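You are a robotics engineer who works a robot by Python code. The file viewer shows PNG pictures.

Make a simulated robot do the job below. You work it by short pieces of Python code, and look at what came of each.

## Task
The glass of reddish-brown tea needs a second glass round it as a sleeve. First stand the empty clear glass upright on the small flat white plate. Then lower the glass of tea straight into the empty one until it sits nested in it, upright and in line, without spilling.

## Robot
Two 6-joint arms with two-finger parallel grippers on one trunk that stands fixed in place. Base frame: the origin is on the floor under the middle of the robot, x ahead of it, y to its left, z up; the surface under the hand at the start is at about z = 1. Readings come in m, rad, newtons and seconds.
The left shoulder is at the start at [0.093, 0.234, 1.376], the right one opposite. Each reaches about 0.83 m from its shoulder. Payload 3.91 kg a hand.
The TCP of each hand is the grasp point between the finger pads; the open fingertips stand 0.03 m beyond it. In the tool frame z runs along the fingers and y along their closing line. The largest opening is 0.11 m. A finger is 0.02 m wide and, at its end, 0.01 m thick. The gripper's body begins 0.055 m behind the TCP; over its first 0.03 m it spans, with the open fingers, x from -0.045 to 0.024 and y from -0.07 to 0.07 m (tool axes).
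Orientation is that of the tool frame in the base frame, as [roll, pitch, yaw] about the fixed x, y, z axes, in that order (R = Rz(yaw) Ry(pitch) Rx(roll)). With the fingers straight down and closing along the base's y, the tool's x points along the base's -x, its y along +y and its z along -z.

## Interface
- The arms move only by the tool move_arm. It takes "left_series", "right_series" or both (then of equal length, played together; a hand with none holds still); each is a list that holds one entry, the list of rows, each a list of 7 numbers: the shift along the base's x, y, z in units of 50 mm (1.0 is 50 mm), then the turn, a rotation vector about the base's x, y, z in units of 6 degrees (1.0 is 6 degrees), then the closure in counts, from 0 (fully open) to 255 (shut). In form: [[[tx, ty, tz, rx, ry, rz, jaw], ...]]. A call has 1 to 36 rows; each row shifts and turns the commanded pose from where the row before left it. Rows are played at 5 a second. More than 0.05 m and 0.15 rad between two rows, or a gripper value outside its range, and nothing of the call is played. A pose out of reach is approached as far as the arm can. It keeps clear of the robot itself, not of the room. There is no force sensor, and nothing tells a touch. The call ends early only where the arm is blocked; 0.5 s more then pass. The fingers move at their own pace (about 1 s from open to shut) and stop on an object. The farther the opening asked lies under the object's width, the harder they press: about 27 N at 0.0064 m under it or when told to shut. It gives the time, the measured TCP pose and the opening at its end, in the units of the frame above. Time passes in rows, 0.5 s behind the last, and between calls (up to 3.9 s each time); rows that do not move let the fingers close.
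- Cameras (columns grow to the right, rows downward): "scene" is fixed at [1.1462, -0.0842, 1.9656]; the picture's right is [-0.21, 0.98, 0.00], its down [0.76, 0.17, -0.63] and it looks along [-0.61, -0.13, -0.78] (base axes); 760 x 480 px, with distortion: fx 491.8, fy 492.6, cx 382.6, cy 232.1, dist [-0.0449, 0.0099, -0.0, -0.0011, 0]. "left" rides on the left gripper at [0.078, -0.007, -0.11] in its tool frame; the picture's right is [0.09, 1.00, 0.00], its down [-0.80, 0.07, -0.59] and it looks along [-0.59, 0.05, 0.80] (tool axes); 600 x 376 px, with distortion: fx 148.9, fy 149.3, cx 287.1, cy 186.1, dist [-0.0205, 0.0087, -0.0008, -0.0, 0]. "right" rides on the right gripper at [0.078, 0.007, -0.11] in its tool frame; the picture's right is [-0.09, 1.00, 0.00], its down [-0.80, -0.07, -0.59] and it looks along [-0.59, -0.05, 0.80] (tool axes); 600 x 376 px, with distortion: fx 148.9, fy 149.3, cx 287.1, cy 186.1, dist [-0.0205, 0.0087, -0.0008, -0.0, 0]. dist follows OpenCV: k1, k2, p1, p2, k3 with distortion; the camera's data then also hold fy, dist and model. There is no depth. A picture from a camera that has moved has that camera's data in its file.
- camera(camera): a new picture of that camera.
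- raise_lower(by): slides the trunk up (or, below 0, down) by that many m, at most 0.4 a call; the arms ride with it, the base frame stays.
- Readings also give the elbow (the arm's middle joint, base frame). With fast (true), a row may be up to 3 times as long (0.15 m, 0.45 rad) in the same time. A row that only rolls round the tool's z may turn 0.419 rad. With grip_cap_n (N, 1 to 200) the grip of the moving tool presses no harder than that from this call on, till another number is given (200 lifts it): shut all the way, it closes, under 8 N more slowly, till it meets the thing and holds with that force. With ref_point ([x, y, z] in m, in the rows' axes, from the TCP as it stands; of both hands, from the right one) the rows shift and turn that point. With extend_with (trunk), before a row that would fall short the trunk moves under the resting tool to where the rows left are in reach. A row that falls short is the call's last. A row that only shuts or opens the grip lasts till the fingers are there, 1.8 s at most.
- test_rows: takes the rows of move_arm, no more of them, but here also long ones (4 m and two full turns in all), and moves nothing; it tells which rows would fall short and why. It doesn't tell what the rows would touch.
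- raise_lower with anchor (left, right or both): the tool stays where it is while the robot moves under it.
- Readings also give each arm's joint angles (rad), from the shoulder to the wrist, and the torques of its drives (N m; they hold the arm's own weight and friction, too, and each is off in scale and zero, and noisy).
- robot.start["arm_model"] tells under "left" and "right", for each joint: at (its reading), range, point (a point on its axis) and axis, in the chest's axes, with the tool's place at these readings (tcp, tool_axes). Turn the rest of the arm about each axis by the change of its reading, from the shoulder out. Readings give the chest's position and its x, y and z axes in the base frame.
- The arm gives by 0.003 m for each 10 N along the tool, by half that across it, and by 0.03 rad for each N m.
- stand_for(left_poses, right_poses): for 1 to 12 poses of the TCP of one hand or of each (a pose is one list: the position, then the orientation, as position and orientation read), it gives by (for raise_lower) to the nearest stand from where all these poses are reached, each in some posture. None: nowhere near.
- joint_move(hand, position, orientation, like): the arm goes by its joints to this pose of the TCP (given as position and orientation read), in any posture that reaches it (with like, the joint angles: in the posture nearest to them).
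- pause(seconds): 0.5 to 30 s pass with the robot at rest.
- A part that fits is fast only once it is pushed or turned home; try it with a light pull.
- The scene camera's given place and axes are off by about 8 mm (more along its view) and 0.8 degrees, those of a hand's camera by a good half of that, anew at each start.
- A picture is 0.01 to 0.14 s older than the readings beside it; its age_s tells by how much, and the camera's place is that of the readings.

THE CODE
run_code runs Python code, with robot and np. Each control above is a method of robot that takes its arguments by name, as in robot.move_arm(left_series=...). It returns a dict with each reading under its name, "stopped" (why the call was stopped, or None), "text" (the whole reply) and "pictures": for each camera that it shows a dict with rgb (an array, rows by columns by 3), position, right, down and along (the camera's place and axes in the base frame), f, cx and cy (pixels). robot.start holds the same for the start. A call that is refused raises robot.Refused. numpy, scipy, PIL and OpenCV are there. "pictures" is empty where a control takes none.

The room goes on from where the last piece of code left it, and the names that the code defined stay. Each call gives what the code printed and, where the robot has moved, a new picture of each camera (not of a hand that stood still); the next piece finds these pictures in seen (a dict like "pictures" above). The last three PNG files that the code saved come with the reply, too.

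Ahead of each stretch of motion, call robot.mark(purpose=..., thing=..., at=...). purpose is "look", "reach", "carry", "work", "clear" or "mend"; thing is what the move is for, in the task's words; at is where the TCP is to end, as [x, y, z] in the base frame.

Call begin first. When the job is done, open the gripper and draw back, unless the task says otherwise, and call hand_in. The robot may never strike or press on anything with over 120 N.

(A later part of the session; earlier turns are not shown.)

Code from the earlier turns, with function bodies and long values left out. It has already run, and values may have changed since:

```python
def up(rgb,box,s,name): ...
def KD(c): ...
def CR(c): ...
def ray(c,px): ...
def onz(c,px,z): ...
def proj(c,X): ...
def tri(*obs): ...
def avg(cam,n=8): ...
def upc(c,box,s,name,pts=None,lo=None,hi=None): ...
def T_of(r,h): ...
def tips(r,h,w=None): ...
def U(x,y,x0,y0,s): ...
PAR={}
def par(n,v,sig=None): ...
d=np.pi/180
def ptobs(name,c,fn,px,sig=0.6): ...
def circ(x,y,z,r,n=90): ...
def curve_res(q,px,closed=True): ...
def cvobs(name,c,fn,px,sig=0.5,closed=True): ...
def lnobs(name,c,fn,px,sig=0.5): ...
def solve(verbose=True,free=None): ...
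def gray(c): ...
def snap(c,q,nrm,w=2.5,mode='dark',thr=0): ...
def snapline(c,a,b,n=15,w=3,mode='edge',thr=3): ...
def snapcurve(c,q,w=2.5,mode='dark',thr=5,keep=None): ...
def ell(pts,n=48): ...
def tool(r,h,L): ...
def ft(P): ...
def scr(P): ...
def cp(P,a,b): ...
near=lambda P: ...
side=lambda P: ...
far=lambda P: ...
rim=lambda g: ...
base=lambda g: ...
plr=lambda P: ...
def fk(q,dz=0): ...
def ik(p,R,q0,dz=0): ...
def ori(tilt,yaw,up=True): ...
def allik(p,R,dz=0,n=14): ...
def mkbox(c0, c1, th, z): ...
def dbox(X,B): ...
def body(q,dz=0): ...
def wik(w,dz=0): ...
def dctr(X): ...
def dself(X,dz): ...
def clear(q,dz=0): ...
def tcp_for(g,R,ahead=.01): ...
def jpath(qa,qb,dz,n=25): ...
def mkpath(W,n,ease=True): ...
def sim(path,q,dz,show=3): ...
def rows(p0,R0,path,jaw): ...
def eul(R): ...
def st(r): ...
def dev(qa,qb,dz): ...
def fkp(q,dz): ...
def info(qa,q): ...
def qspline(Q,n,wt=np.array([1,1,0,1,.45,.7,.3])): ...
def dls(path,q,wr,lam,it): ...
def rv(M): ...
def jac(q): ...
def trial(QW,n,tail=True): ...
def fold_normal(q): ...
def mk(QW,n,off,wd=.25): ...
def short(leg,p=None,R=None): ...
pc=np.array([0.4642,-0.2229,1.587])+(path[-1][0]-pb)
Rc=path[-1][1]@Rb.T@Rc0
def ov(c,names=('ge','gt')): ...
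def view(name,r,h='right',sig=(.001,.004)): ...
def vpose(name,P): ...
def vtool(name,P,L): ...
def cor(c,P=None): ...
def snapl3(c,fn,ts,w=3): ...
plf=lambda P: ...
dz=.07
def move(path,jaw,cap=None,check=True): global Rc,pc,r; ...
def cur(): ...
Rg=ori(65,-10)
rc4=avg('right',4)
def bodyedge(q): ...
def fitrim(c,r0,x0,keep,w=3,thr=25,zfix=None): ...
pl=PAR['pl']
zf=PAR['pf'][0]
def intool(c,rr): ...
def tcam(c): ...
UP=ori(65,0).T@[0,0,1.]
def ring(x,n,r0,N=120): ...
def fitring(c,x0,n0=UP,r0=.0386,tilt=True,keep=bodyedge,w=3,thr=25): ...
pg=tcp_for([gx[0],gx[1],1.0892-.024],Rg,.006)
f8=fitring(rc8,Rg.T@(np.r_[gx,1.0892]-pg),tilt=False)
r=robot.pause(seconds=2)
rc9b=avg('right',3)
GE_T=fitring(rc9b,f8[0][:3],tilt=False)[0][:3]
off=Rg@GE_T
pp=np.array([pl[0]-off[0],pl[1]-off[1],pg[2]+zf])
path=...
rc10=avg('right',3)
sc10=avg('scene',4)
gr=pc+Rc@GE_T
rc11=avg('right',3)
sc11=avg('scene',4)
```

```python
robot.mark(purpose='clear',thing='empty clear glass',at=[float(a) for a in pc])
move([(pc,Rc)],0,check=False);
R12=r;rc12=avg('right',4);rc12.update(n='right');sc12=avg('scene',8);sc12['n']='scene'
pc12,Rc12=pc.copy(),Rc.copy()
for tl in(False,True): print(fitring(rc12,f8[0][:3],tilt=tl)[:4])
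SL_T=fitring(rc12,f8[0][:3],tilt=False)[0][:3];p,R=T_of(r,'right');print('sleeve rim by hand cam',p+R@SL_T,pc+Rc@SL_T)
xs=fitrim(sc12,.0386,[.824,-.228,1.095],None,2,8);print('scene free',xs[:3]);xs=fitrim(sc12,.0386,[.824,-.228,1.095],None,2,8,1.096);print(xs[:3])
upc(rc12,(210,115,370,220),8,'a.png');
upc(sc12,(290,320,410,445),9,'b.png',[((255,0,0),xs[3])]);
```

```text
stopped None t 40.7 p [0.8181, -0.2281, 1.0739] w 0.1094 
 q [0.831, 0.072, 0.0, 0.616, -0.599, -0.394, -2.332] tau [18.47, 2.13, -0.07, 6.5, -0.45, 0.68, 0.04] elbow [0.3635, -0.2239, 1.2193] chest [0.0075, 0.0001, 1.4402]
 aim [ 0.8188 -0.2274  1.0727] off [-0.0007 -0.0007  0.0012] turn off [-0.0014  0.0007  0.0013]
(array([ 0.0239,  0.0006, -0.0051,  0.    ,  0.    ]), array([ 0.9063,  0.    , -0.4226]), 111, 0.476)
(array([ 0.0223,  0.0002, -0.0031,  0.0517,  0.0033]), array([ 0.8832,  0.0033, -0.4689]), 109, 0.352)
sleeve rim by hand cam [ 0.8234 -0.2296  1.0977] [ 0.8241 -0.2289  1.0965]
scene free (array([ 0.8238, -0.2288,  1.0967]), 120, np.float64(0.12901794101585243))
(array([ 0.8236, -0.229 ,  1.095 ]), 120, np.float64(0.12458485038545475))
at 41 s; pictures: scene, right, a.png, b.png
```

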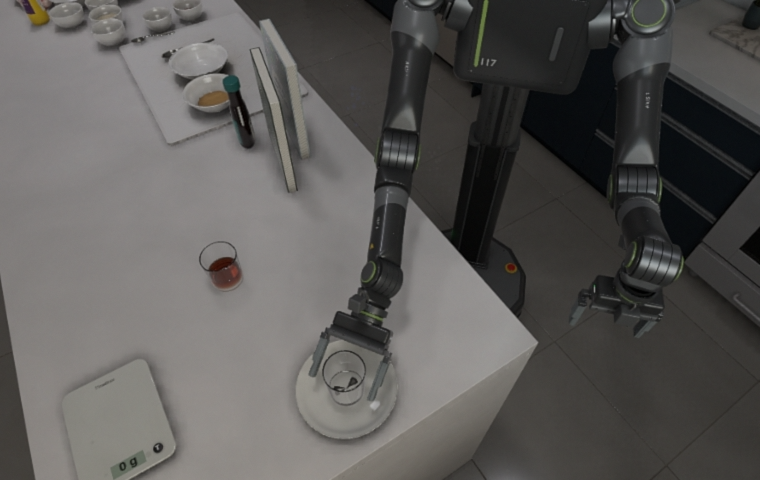

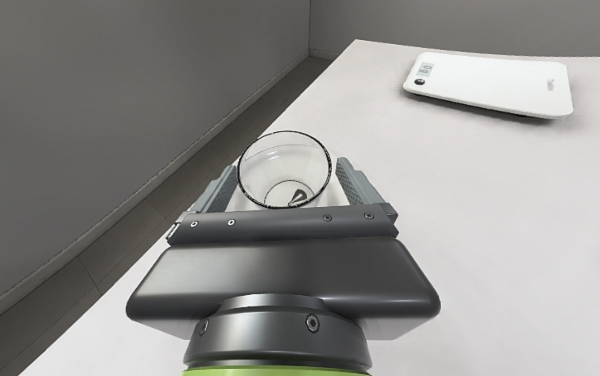

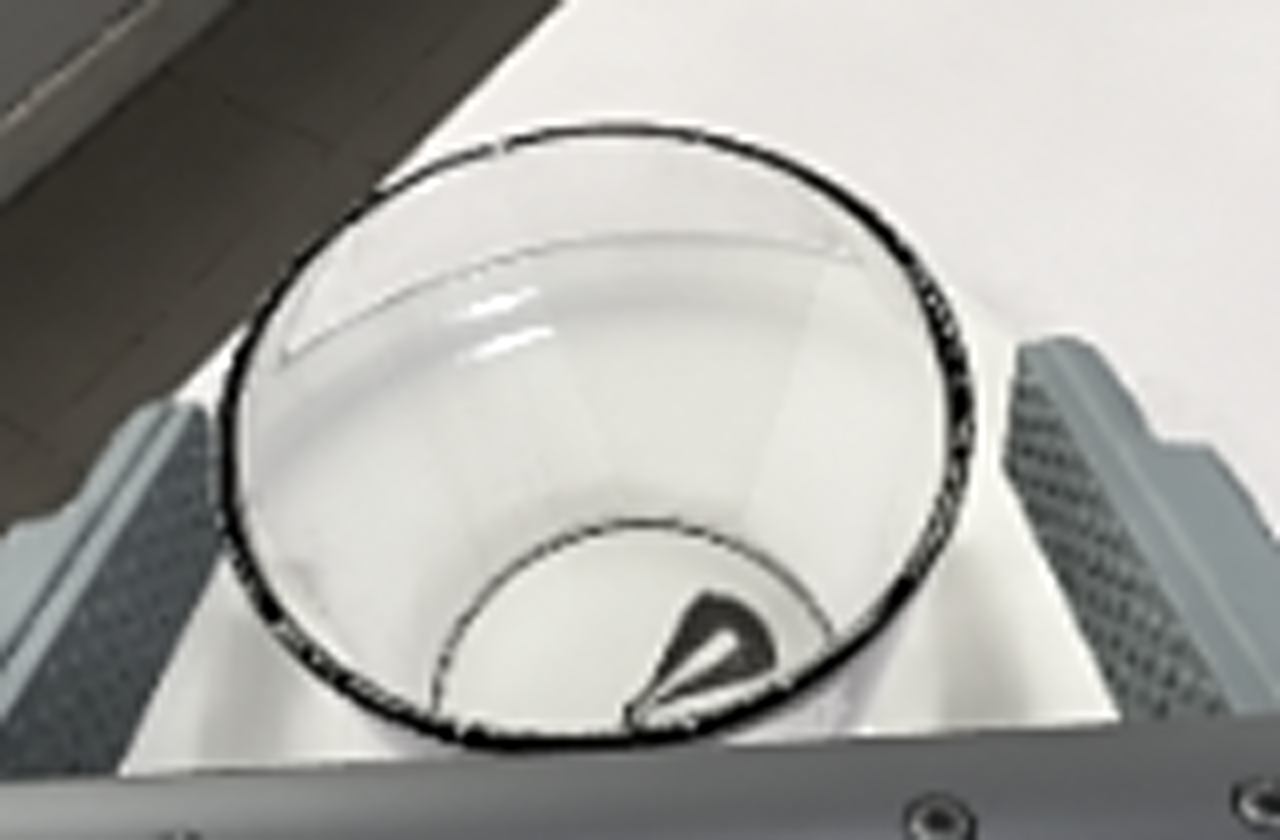

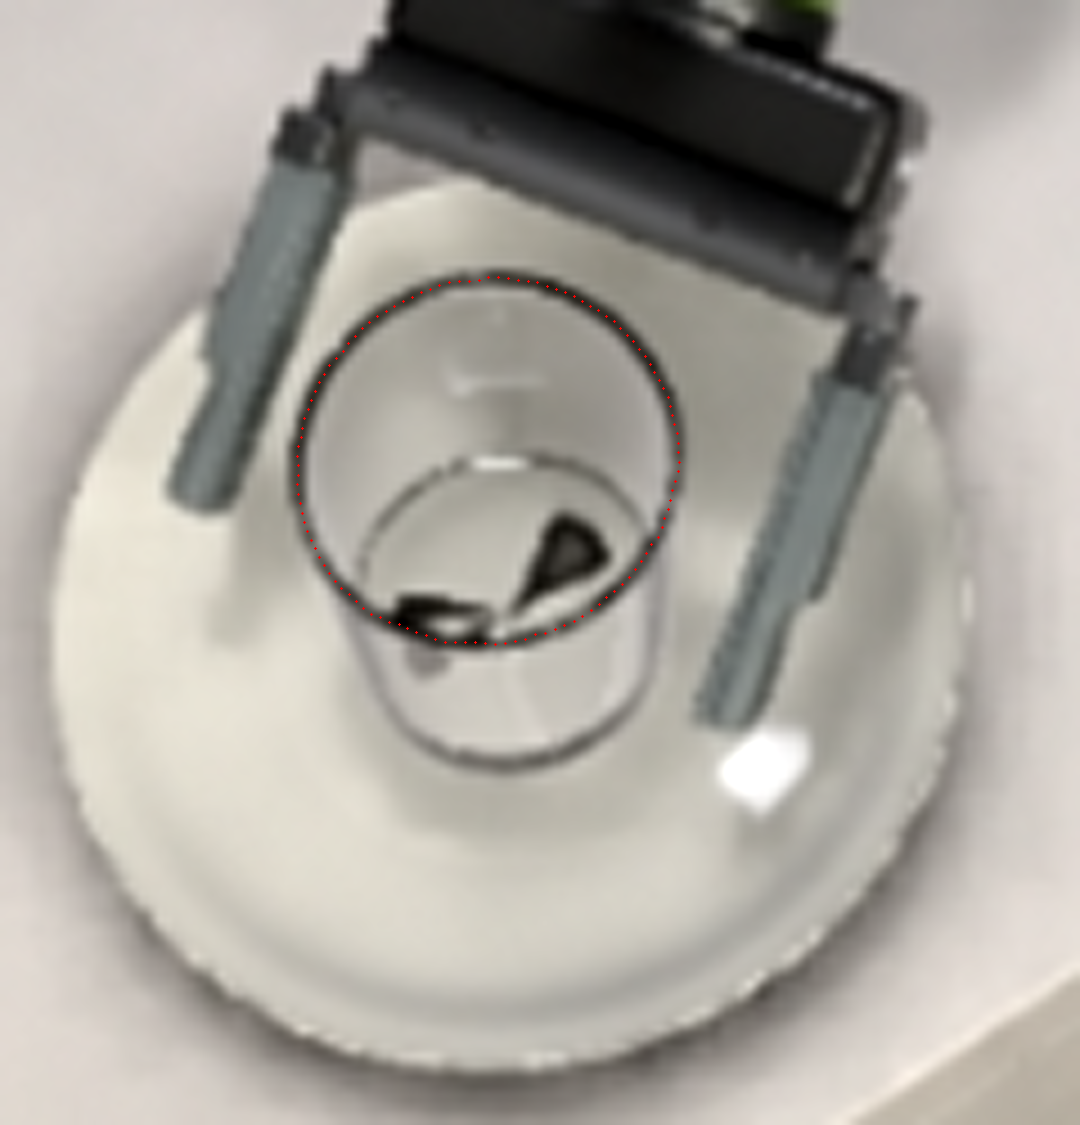

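```python
SL=np.array([.8239,-.2290,1.0965]);gt=PAR['gt'].copy()
def handpts(w=.11):
    zz=np.linspace(-.055,.03,10)
    F=[[sx*.01,sy*(w/2+t),z] for sx in(-1,1) for sy in(-1,1) for t in(0,.014) for z in zz]
    B=[[x,y,z] for x in(-.045,-.01,.024) for y in np.linspace(-.07,.07,9) for z in(-.055,-.085)]
    return np.array(F+B)
def dcyl(X,c,top,rad=.04):
    return np.hypot(np.maximum(0,np.hypot(X[:,0]-c[0],X[:,1]-c[1])-rad),np.maximum(0,X[:,2]-top))
def handclear(path,w=.11):
    H=handpts(w);return np.array([[dcyl(p+H@R.T,SL,SL[2]).min(),dcyl(p+H@R.T,gt,1.09).min()] for p,R in path])
HT=-78
Rt=ori(65,HT);pt=tcp_for([gt[0],gt[1],1.0895-.023],Rt,.006);print(pt)
hv=np.array([np.cos(HT*d),np.sin(HT*d),0])
pre=pt-.045*hv+[0,0,.017]
W=[cur(),[.772,-.2195,1.112,65,-10],[.715,-.25,1.15,65,-22],[.645,-.36,1.15,65,-55],[*(pt-.105*hv+[0,0,.043]),65,HT+2],[*pre,65,HT]]
path=mkpath(W,20);sim(path,np.array(r['right_joint angles']),dz,2);print(handclear(mkpath(W,60)).min(0))
sim([(pt,Rt)],np.array([.3,.3,0,1.6,-.8,-1.2,-2.]),dz,1)
rw=np.array(rows(pc,Rc,path,0));print(np.linalg.norm(rw[:,:3],axis=1).max(),np.linalg.norm(rw[:,3:6],axis=1).max())
```

```text
[ 0.6336 -0.5599  1.069 ]
1 [ 0.805 -0.223  1.085] e0.000 [ 0.76  0.06  0.    0.79 -0.51 -0.49 -2.45] [0.209 0.074 0.093] dq0.14
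3 [ 0.766 -0.22   1.117] e0.000 [ 0.62  0.03  0.    1.15 -0.39 -0.69 -2.64] [0.21  0.105 0.072] dq0.19
5 [ 0.724 -0.242  1.148] e0.000 [ 0.54  0.01  0.    1.4  -0.51 -0.91 -2.57] [0.213 0.09  0.058] dq0.10
7 [ 0.689 -0.279  1.15 ] e0.000 [ 0.49 -0.    0.    1.49 -0.68 -1.06 -2.41] [0.214 0.08  0.05 ] dq0.08
9 [ 0.663 -0.322  1.15 ] e0.000 [ 0.48  0.03  0.    1.51 -0.81 -1.21 -2.26] [0.207 0.079 0.054] dq0.08
11 [ 0.641 -0.368  1.15 ] e0.000 [ 0.49  0.09  0.    1.48 -0.87 -1.36 -2.12] [0.191 0.083 0.066] dq0.07
13 [ 0.621 -0.413  1.134] e0.000 [ 0.5   0.16  0.    1.39 -0.9  -1.47 -1.96] [0.167 0.088 0.079] dq0.08
15 [ 0.612 -0.462  1.11 ] e0.000 [ 0.51  0.24  0.    1.26 -0.86 -1.49 -1.82] [0.135 0.096 0.096] dq0.07
17 [ 0.62  -0.502  1.092] e0.000 [ 0.55  0.31  0.    1.11 -0.81 -1.41 -1.74] [0.111 0.081 0.111] dq0.07
19 [ 0.624 -0.516  1.086] e0.000 [ 0.56  0.33  0.    1.04 -0.8  -1.37 -1.71] [0.103 0.074 0.116] dq0.02
max err 0.0000 min clear [0.1033 0.0642 0.0498] max dq 0.19
[0.012  0.0182]
0 [ 0.634 -0.56   1.069] e0.000 [ 0.62  0.39  0.    0.83 -0.77 -1.24 -1.63] [0.082 0.057 0.131] dq0.77
max err 0.0000 min clear [0.0822 0.0573 0.1307] max dq 0.77
0.5841919067046845 1.08384489803586
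at 41 s; pictures: none, as the robot has not moved
```

```python
robot.mark(purpose='reach',thing='glass of tea',at=[float(a) for a in pt])
move(path,0);
R13=r;rc13=avg('right',4);rc13.update(n='right');sc13=avg('scene',8);sc13['n']='scene'
x0=Rc.T@(np.r_[gt[:2],1.0895]-pc)
for tl in(False,True): f=fitring(rc13,x0,tilt=tl);print(f[:4],x0)
f=fitring(rc13,x0,tilt=False);p,R=T_of(r,'right');print('tea rim',p+R@f[0][:3],pc+Rc@f[0][:3])
xs2=fitrim(sc13,.0386,SL,None,2,8);print('sleeve',xs2[:3])
upc(rc13,(225,85,345,215),9,'a.png',[((255,0,0),f[4])]);
```

```text
stopped None t 45.7 p [0.6248, -0.514, 1.0864] w 0.1094 
 q [0.56, 0.33, 0.0, 1.052, -0.796, -1.372, -1.719] tau [15.39, 6.35, 0.21, 5.73, -1.06, 0.04, 0.03] elbow [0.2907, -0.329, 1.1728] chest [0.0065, -0.0006, 1.4409]
 aim [ 0.6243 -0.5159  1.086 ] off [0.0005 0.0019 0.0004] turn off [0.0023 0.0012 0.0059]
(array([0.0261, 0.0006, 0.0437, 0.    , 0.    ]), array([ 0.9063,  0.    , -0.4226]), 119, 0.42) [0.0245 0.     0.0442]
(array([0.0252, 0.0004, 0.0461, 0.0352, 0.003 ]), array([ 0.8909,  0.003 , -0.4543]), 119, 0.195) [0.0245 0.     0.0442]
tea rim [ 0.6351 -0.5636  1.0915] [ 0.6343 -0.5655  1.0912]
sleeve (array([ 0.8235, -0.2291,  1.0958]), 120, np.float64(0.16008681806064096))
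at 46 s; pictures: scene, right, a.png
```

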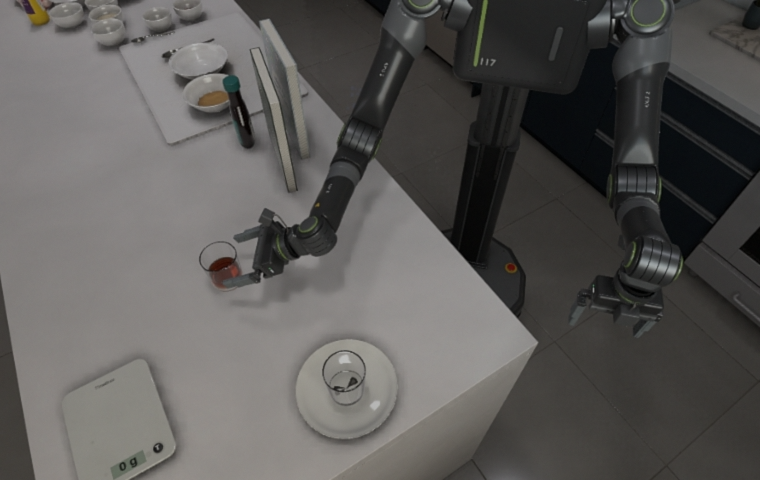

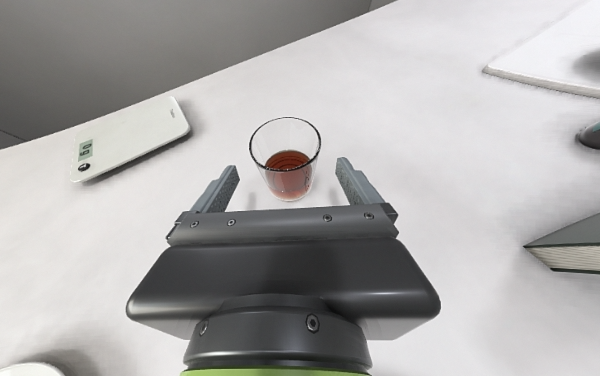

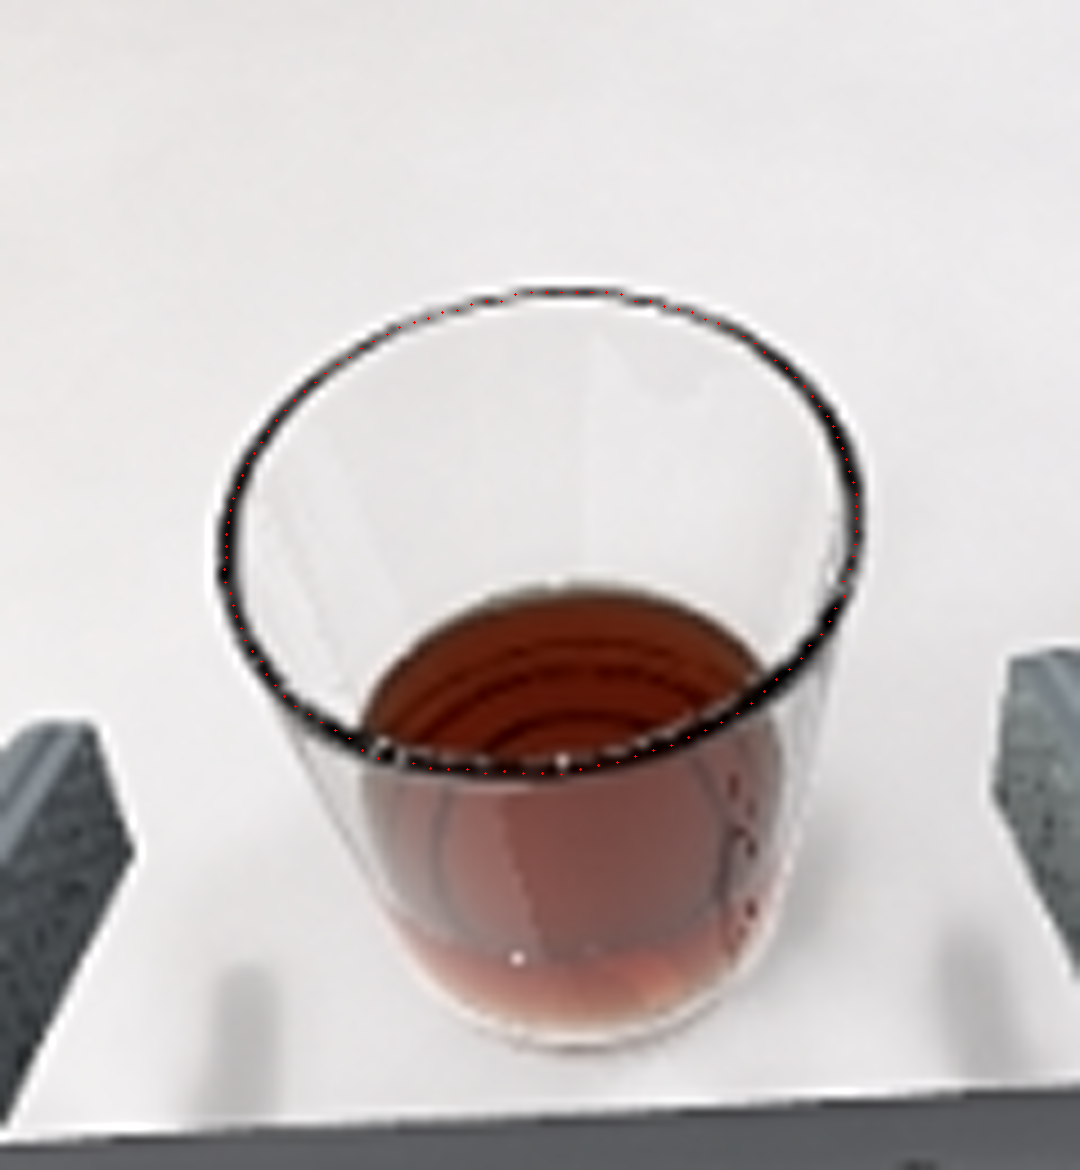

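```python
c=tcam(rc13);e=cor(c);xt=fitring(rc13,x0,tilt=False)[0][:3]
pts=[]
for h,col in((0,(255,0,0)),(.03,(0,150,0)),(.06,(0,0,255)),(.0905,(255,0,255))):
    pts.append((col,proj(e,ring(xt-h*UP,UP,.0397-.0047*h/.0905,90))))
upc(rc13,(242,110,330,208),12,'a.png',pts,lo=130,hi=245);
pts=[];e8=cor(rc4)
for h,col in((0,(255,0,0)),(.03,(0,150,0)),(.06,(0,0,255)),(.09,(255,0,255))):
    pts.append((col,proj(e8,circ(gt[0],gt[1],1.09-h,.0397-.0047*h/.09,60))))
upc(rc4,(330,48,392,118),16,'b.png',pts,lo=130,hi=245);
```

```text
at 46 s; pictures: a.png, b.png
```

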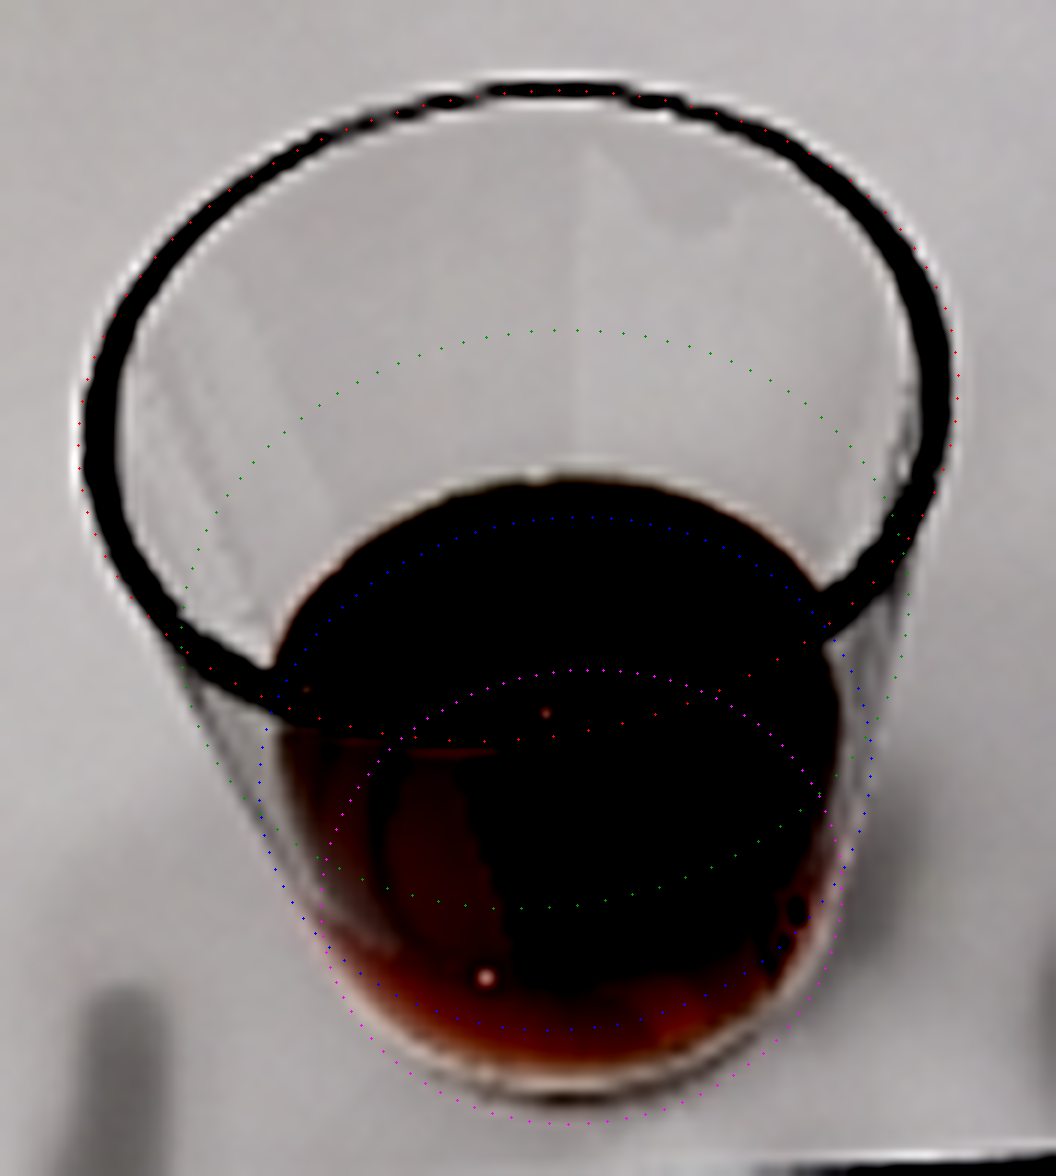

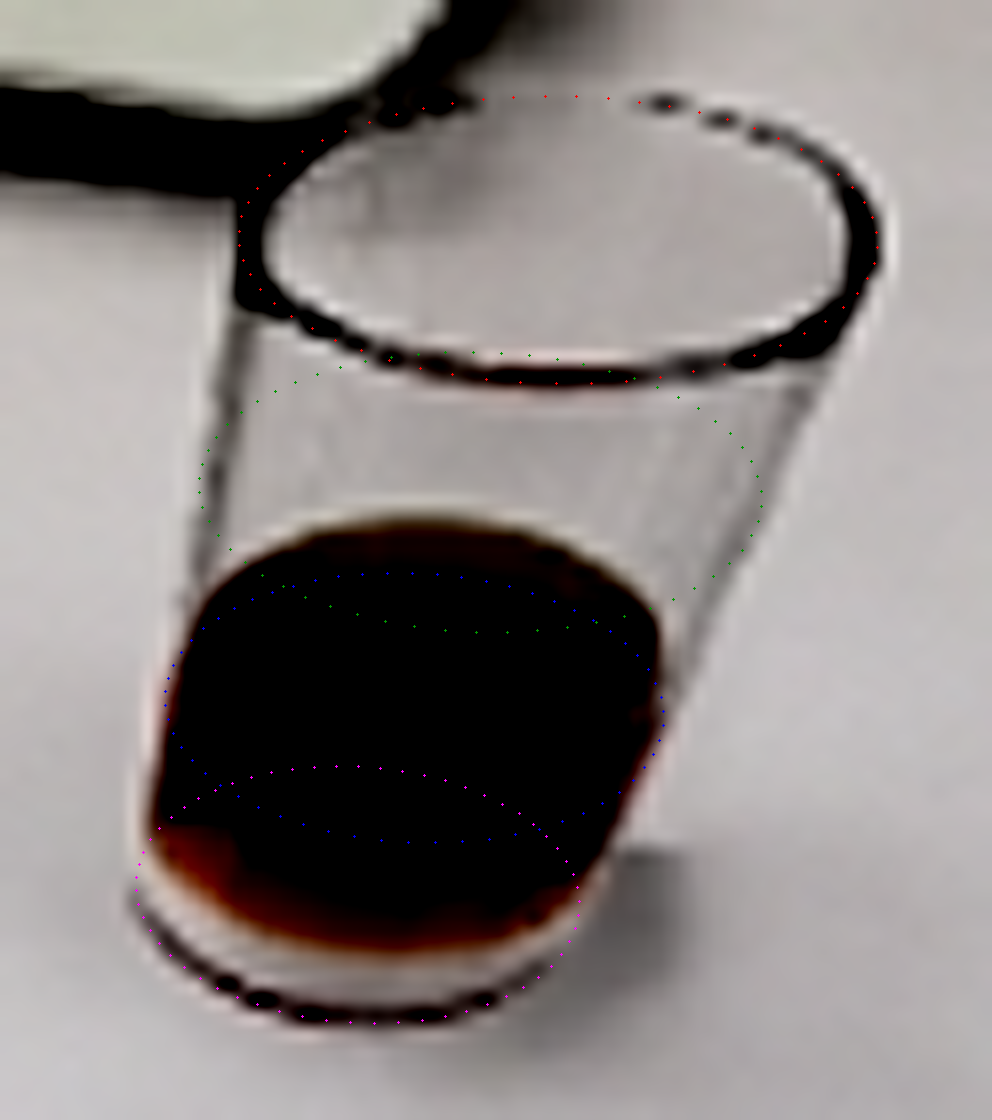

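```python
want=np.array([.0219,0,-.0042])
pt=pc+Rc@(xt-want);print(pt)
path=mkpath([cur(),[*pt,65,HT]],5)
robot.mark(purpose='reach',thing='glass of tea',at=[float(a) for a in pt])
move(path,20);
R14=r;rc14=avg('right',4);rc14.update(n='right');sc14=avg('scene',4);sc14['n']='scene'
for tl in(False,True): f=fitring(rc14,want,tilt=tl);print(f[:4])
upc(rc14,(210,115,370,220),8,'a.png',[((255,0,0),f[4])]);
```

```text
[ 0.6331 -0.5602  1.0696]
stopped None t 47.3 p [0.6334, -0.561, 1.0696] w 0.1017 
 q [0.621, 0.394, 0.0, 0.841, -0.768, -1.243, -1.637] tau [15.56, 8.21, 0.44, 5.34, -0.96, 0.06, 0.01] elbow [0.3071, -0.3534, 1.1937] chest [0.0065, -0.0008, 1.4409]
 aim [ 0.6331 -0.5602  1.0696] off [ 0.0003 -0.0008 -0.    ] turn off [ 0.0021  0.002  -0.0029]
(array([ 0.021 , -0.0003, -0.0025,  0.    ,  0.    ]), array([ 0.9063,  0.    , -0.4226]), 101, 0.534)
(array([ 0.0198, -0.0001, -0.0025,  0.0513,  0.0085]), array([ 0.8834,  0.0085, -0.4685]), 105, 0.323)
at 47 s; pictures: scene, right, a.png
```

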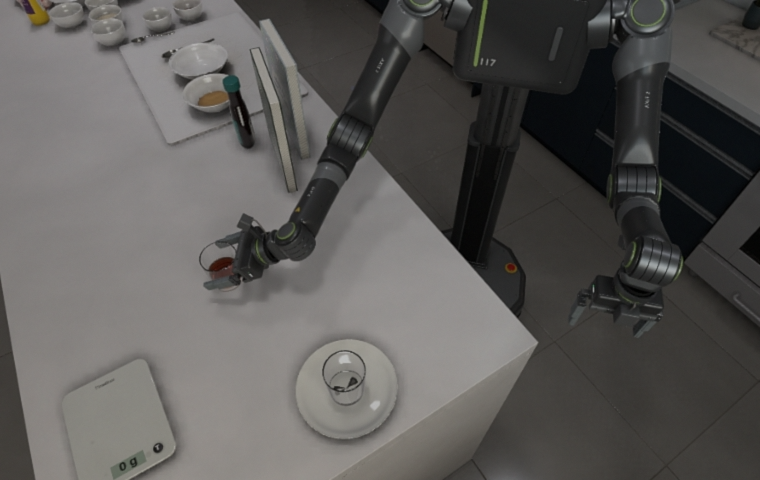

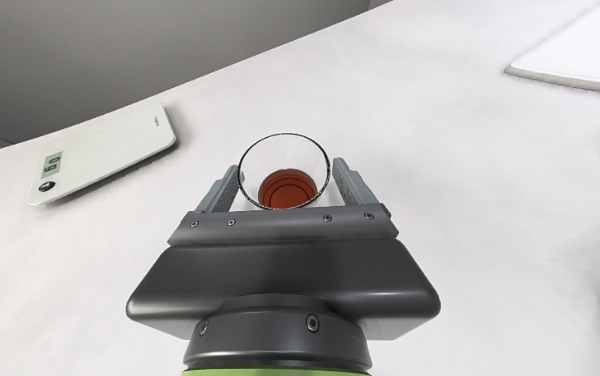

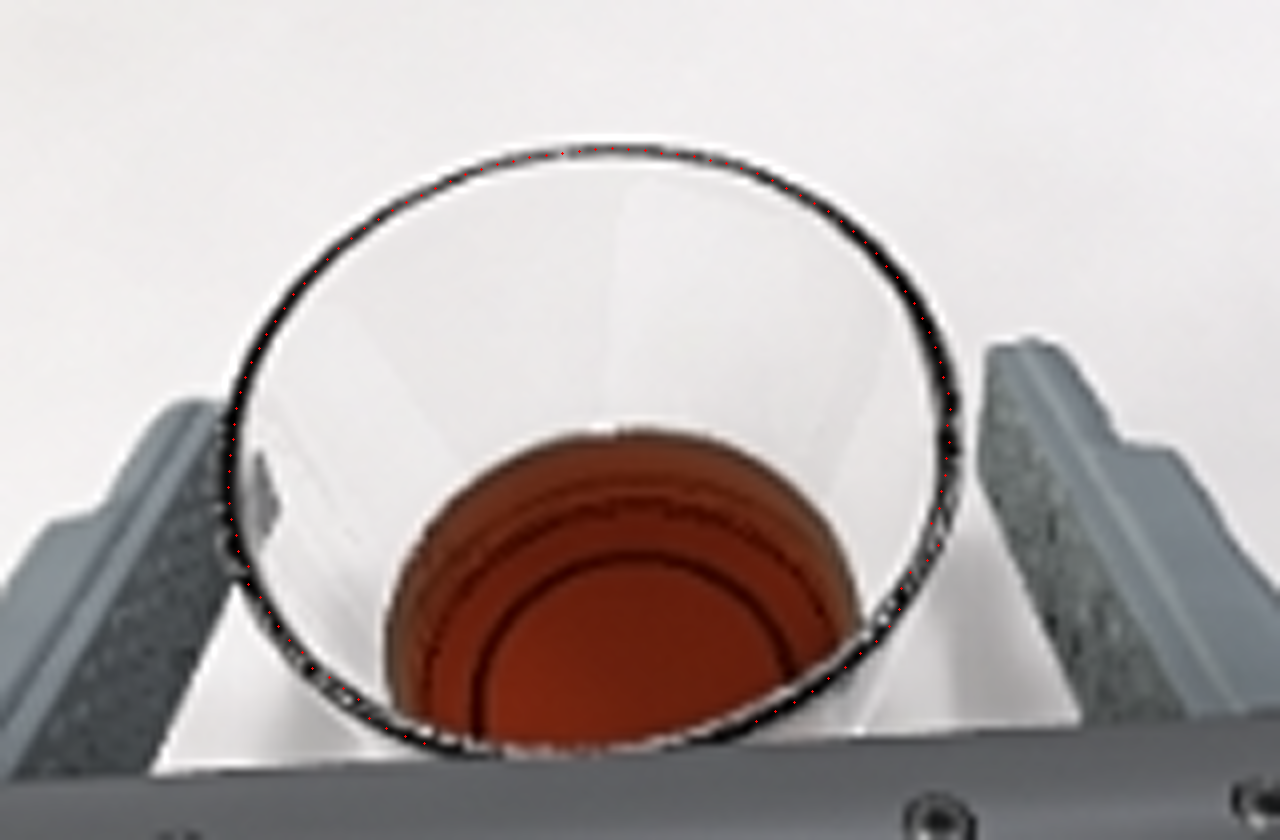

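```python
robot.mark(purpose='carry',thing='glass of tea',at=[float(SL[0]-.006),float(SL[1]+.001),1.122])
move([(pc,Rc),(pc,Rc)]+[(pc+[0,0,h],Rc) for h in(.002,.006,.010,.012)],255,check=False);
R15=r;rc15=avg('right',4);rc15.update(n='right')
for tl in(False,True): f=fitring(rc15,want,tilt=tl);print(f[:4])
upc(rc15,(210,115,370,220),8,'a.png',[((255,0,0),f[4])]);
```

```text
stopped None t 50.0 p [0.6327, -0.5596, 1.0825] w 0.0769 
 q [0.611, 0.403, 0.0, 0.902, -0.747, -1.278, -1.677] tau [16.91, 9.62, 0.44, 6.63, -1.59, 0.08, 0.02] elbow [0.3042, -0.355, 1.1929] chest [0.0068, -0.0026, 1.4407]
 aim [ 0.6331 -0.5602  1.0816] off [-0.0004  0.0006  0.0009] turn off [ 0.0032  0.0018 -0.002 ]
(array([ 0.0212, -0.0004, -0.0017,  0.    ,  0.    ]), array([ 0.9063,  0.    , -0.4226]), 94, 0.237)
(array([ 0.0201, -0.0003, -0.0022,  0.0539,  0.006 ]), array([ 0.8822,  0.006 , -0.4708]), 105, 0.36)
at 50 s; pictures: scene, right, a.png
```

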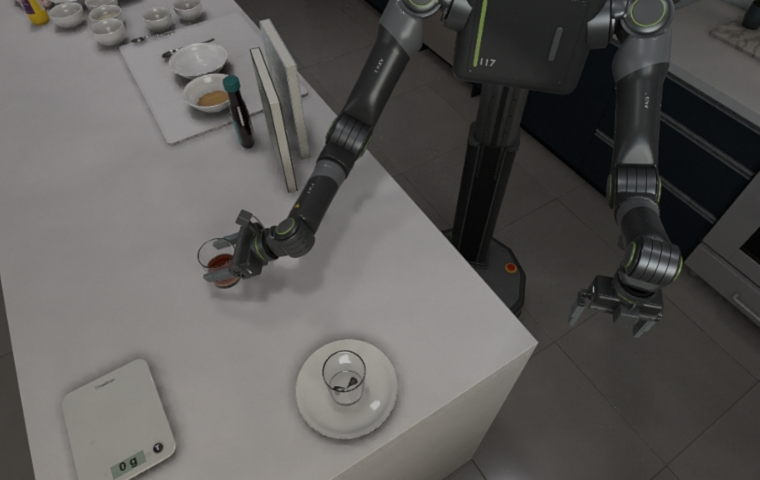

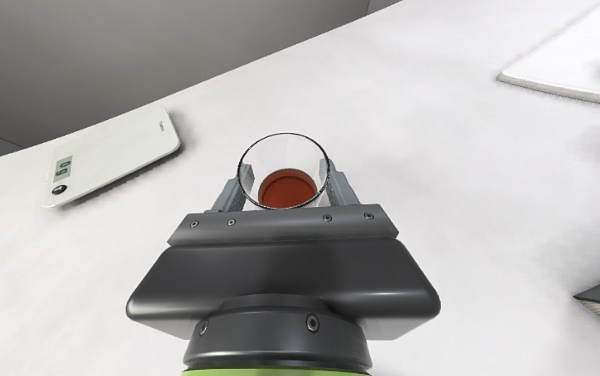

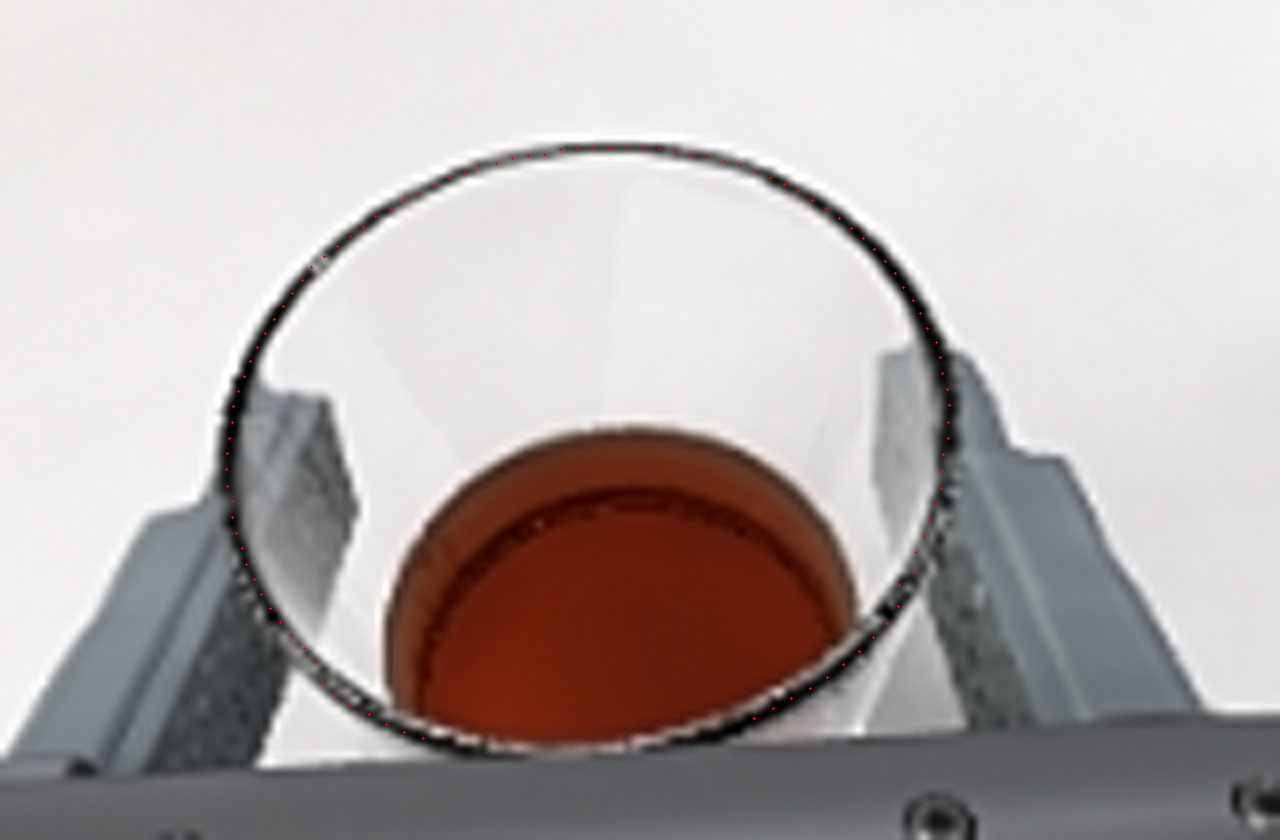

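```python
tT=fitring(rc15,want,tilt=True)[0][:3];sT=fitring(rc12,want,tilt=True)[0][:3]
pn=pc12+Rc12@(sT-tT);print('TCP with rims coinciding',pn)
hx,hy=pn[:2];zrim=pn[2]+.0895;print('base at sleeve rim for z',zrim)
W=[cur(),[.638,-.548,1.115,65,-76],[.675,-.45,1.165,65,-56],[.755,-.315,1.20,65,-28],[.811,-.237,1.197,65,-12],[hx,hy,zrim+.010,65,-10]]
path=mkpath(W,28,ease=(.28,.38));sim(path,np.array(r['right_joint angles']),dz,3)
print('base over sleeve rim when within 9 cm:',min(p[2]-zrim for p,R in path if np.hypot(p[0]-hx,p[1]-hy)<.09))
robot.mark(purpose='carry',thing='glass of tea',at=[float(hx),float(hy),float(zrim-.045)])
move(path,255);
R16=r;rc16=avg('right',4);rc16.update(n='right');sc16=avg('scene',8);sc16['n']='scene'
for tl in(False,True): f=fitring(rc16,want,tilt=tl);print(f[:4])
zt=SL[2]+.0895+.010
xs3=fitrim(sc16,.0386,[*SL[:2],zt],None,2,8,zt);print('tea rim by scene',xs3[:3])
upc(rc16,(210,115,370,220),8,'a.png');
e=cor(sc16)
upc(sc16,(300,310,395,420),11,'b.png',[((255,0,0),proj(e,circ(*SL[:2],zt,.0386,40))),((0,200,0),proj(e,circ(*SL,.0386,40))),((0,0,255),proj(e,circ(*SL[:2],SL[2]+.01,.035,40)))]);
```

```text
TCP with rims coinciding [ 0.8188 -0.2279  1.0751]
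base at sleeve rim for z 1.164567877739086
2 [ 0.635 -0.555  1.101] e0.000 [ 0.6   0.41  0.    0.97 -0.73 -1.31 -1.73] [0.078 0.089 0.132] dq0.04
5 [ 0.647 -0.523  1.136] e0.000 [ 0.58  0.39  0.    1.15 -0.7  -1.35 -1.88] [0.087 0.124 0.127] dq0.06
8 [ 0.666 -0.472  1.158] e0.000 [ 0.56  0.33  0.    1.3  -0.67 -1.3  -2.04] [0.109 0.115 0.115] dq0.05
11 [ 0.69  -0.42   1.176] e0.000 [ 0.58  0.26  0.    1.38 -0.63 -1.24 -2.2 ] [0.131 0.111 0.106] dq0.05
14 [ 0.72  -0.369  1.192] e0.000 [ 0.62  0.21  0.    1.38 -0.56 -1.15 -2.33] [0.15  0.116 0.1  ] dq0.04
17 [ 0.752 -0.319  1.2  ] e0.000 [ 0.67  0.16  0.    1.32 -0.48 -1.05 -2.46] [0.168 0.126 0.098] dq0.04
20 [ 0.785 -0.271  1.199] e0.000 [ 0.74  0.12  0.    1.21 -0.39 -0.92 -2.57] [0.185 0.139 0.1  ] dq0.04
23 [ 0.812 -0.236  1.197] e0.000 [ 0.81  0.1   0.    1.07 -0.3  -0.8  -2.66] [0.196 0.156 0.104] dq0.04
26 [ 0.818 -0.228  1.176] e0.000 [ 0.82  0.09  0.    0.99 -0.3  -0.72 -2.65] [0.2   0.158 0.104] dq0.02
27 [ 0.819 -0.228  1.175] e0.000 [ 0.82  0.09  0.    0.98 -0.31 -0.71 -2.65] [0.2   0.158 0.104] dq0.01
max err 0.0000 min clear [0.0779 0.0722 0.0984] max dq 0.06
base over sleeve rim when within 9 cm: 0.010000000000000009
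stopped None t 56.6 p [0.8192, -0.2277, 1.175] w 0.0769 
 q [0.81, 0.096, 0.0, 1.005, -0.297, -0.721, -2.658] tau [21.71, 3.19, 0.72, 8.14, -0.53, 1.32, -0.02] elbow [0.3582, -0.2364, 1.2147] chest [0.0092, -0.0002, 1.4404]
 aim [ 0.8188 -0.2279  1.1746] off [0.0004 0.0002 0.0004] turn off [ 0.0041 -0.0003  0.0012]
(array([ 0.0215,  0.0001, -0.0037,  0.    ,  0.    ]), array([ 0.9063,  0.    , -0.4226]), 105, 0.655)
(array([ 0.0195, -0.0003, -0.0017,  0.0731,  0.0089]), array([ 0.873 ,  0.0089, -0.4877]), 104, 0.37)
tea rim by scene (array([ 0.8238, -0.23  ,  1.196 ]), 111, np.float64(0.23187875998456794))
at 57 s; pictures: scene, right, a.png, b.png
```

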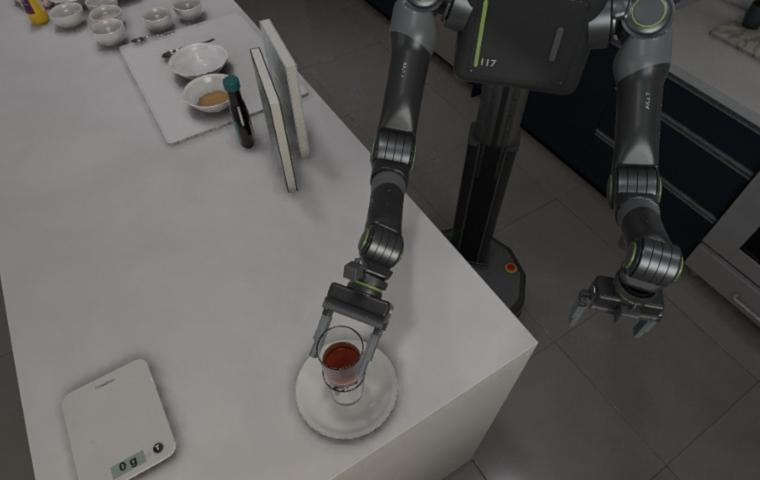

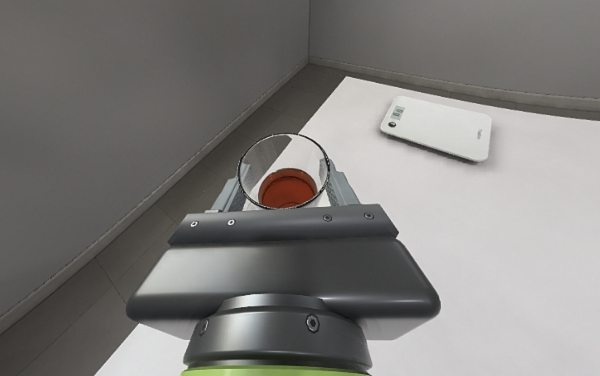

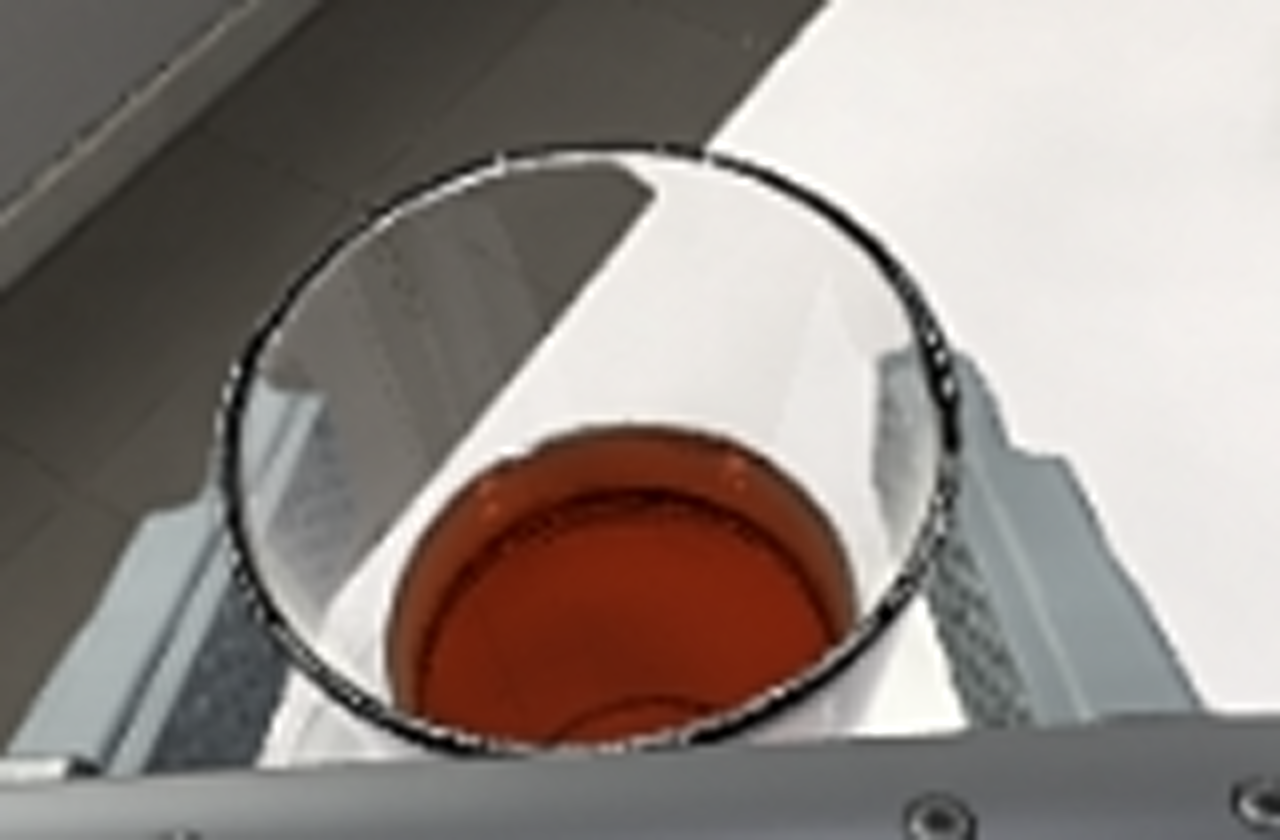

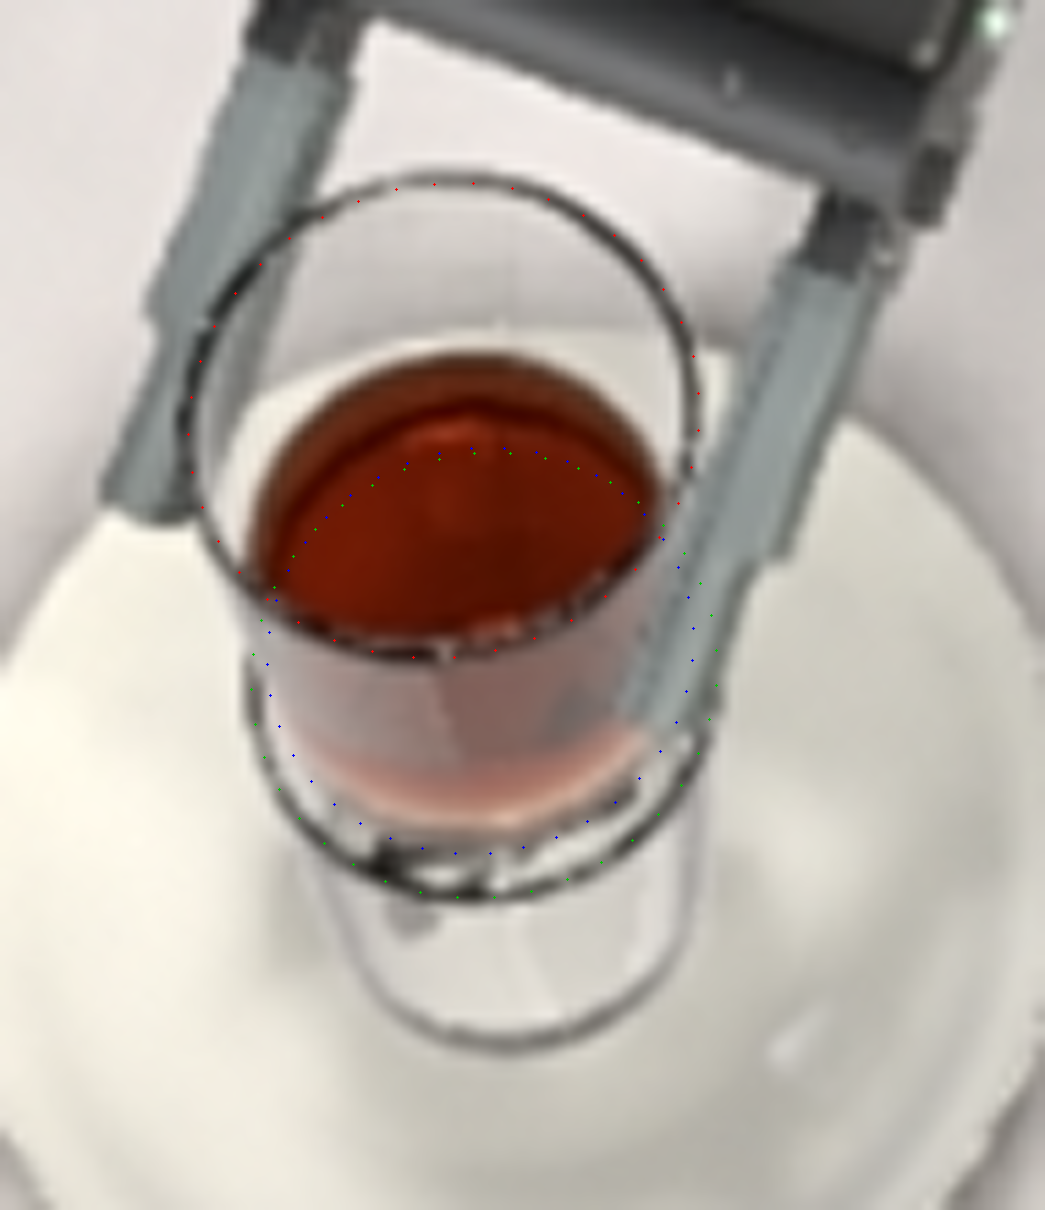

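```python
hy+=.0005
robot.mark(purpose='carry',thing='glass of tea',at=[float(hx),float(hy),float(zrim-.045)])
move([(np.array([hx,hy,zrim+h]),Rc) for h in(.007,.0035,.0005,-.0025,-.006)],255);
def look(nm=None):
    c=avg('right',3);c.update(n='right');s=avg('scene',6);s['n']='scene'
    print('in hand',fitring(c,want,tilt=True)[:4])
    zt=SL[2]+.0895+pc[2]-zrim;e=cor(s)
    print('tea rim by scene',fitrim(s,.0386,[*SL[:2],zt],None,2,8,zt)[:3])
    upc(c,(210,115,370,220),8,'a.png')
    upc(s,(300,310,395,420),11,'b.png',[((255,0,0),proj(e,circ(*SL[:2],zt,.0386,40))),((0,200,0),proj(e,circ(*SL,.0386,40)))])
    return c,s
rc17,sc17=look()
```

```text
stopped None t 58.1 p [0.8182, -0.2275, 1.1586] w 0.0769 
 q [0.803, 0.091, 0.0, 0.963, -0.323, -0.674, -2.63] tau [20.44, 2.53, 0.33, 8.09, -0.6, 1.19, -0.04] elbow [0.3581, -0.2373, 1.2155] chest [0.0093, -0.0003, 1.4404]
 aim [ 0.8188 -0.2274  1.1586] off [-0.0006 -0.0001  0.    ] turn off [ 0.0041 -0.0003  0.0012]
in hand (array([ 0.0193, -0.0005, -0.0015,  0.0804,  0.0091]), array([ 0.8694,  0.0091, -0.4941]), 105, 0.338)
tea rim by scene (array([ 0.8242, -0.2295,  1.18  ]), 107, np.float64(0.23384954071483338))
at 58 s; pictures: scene, right, a.png, b.png
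```

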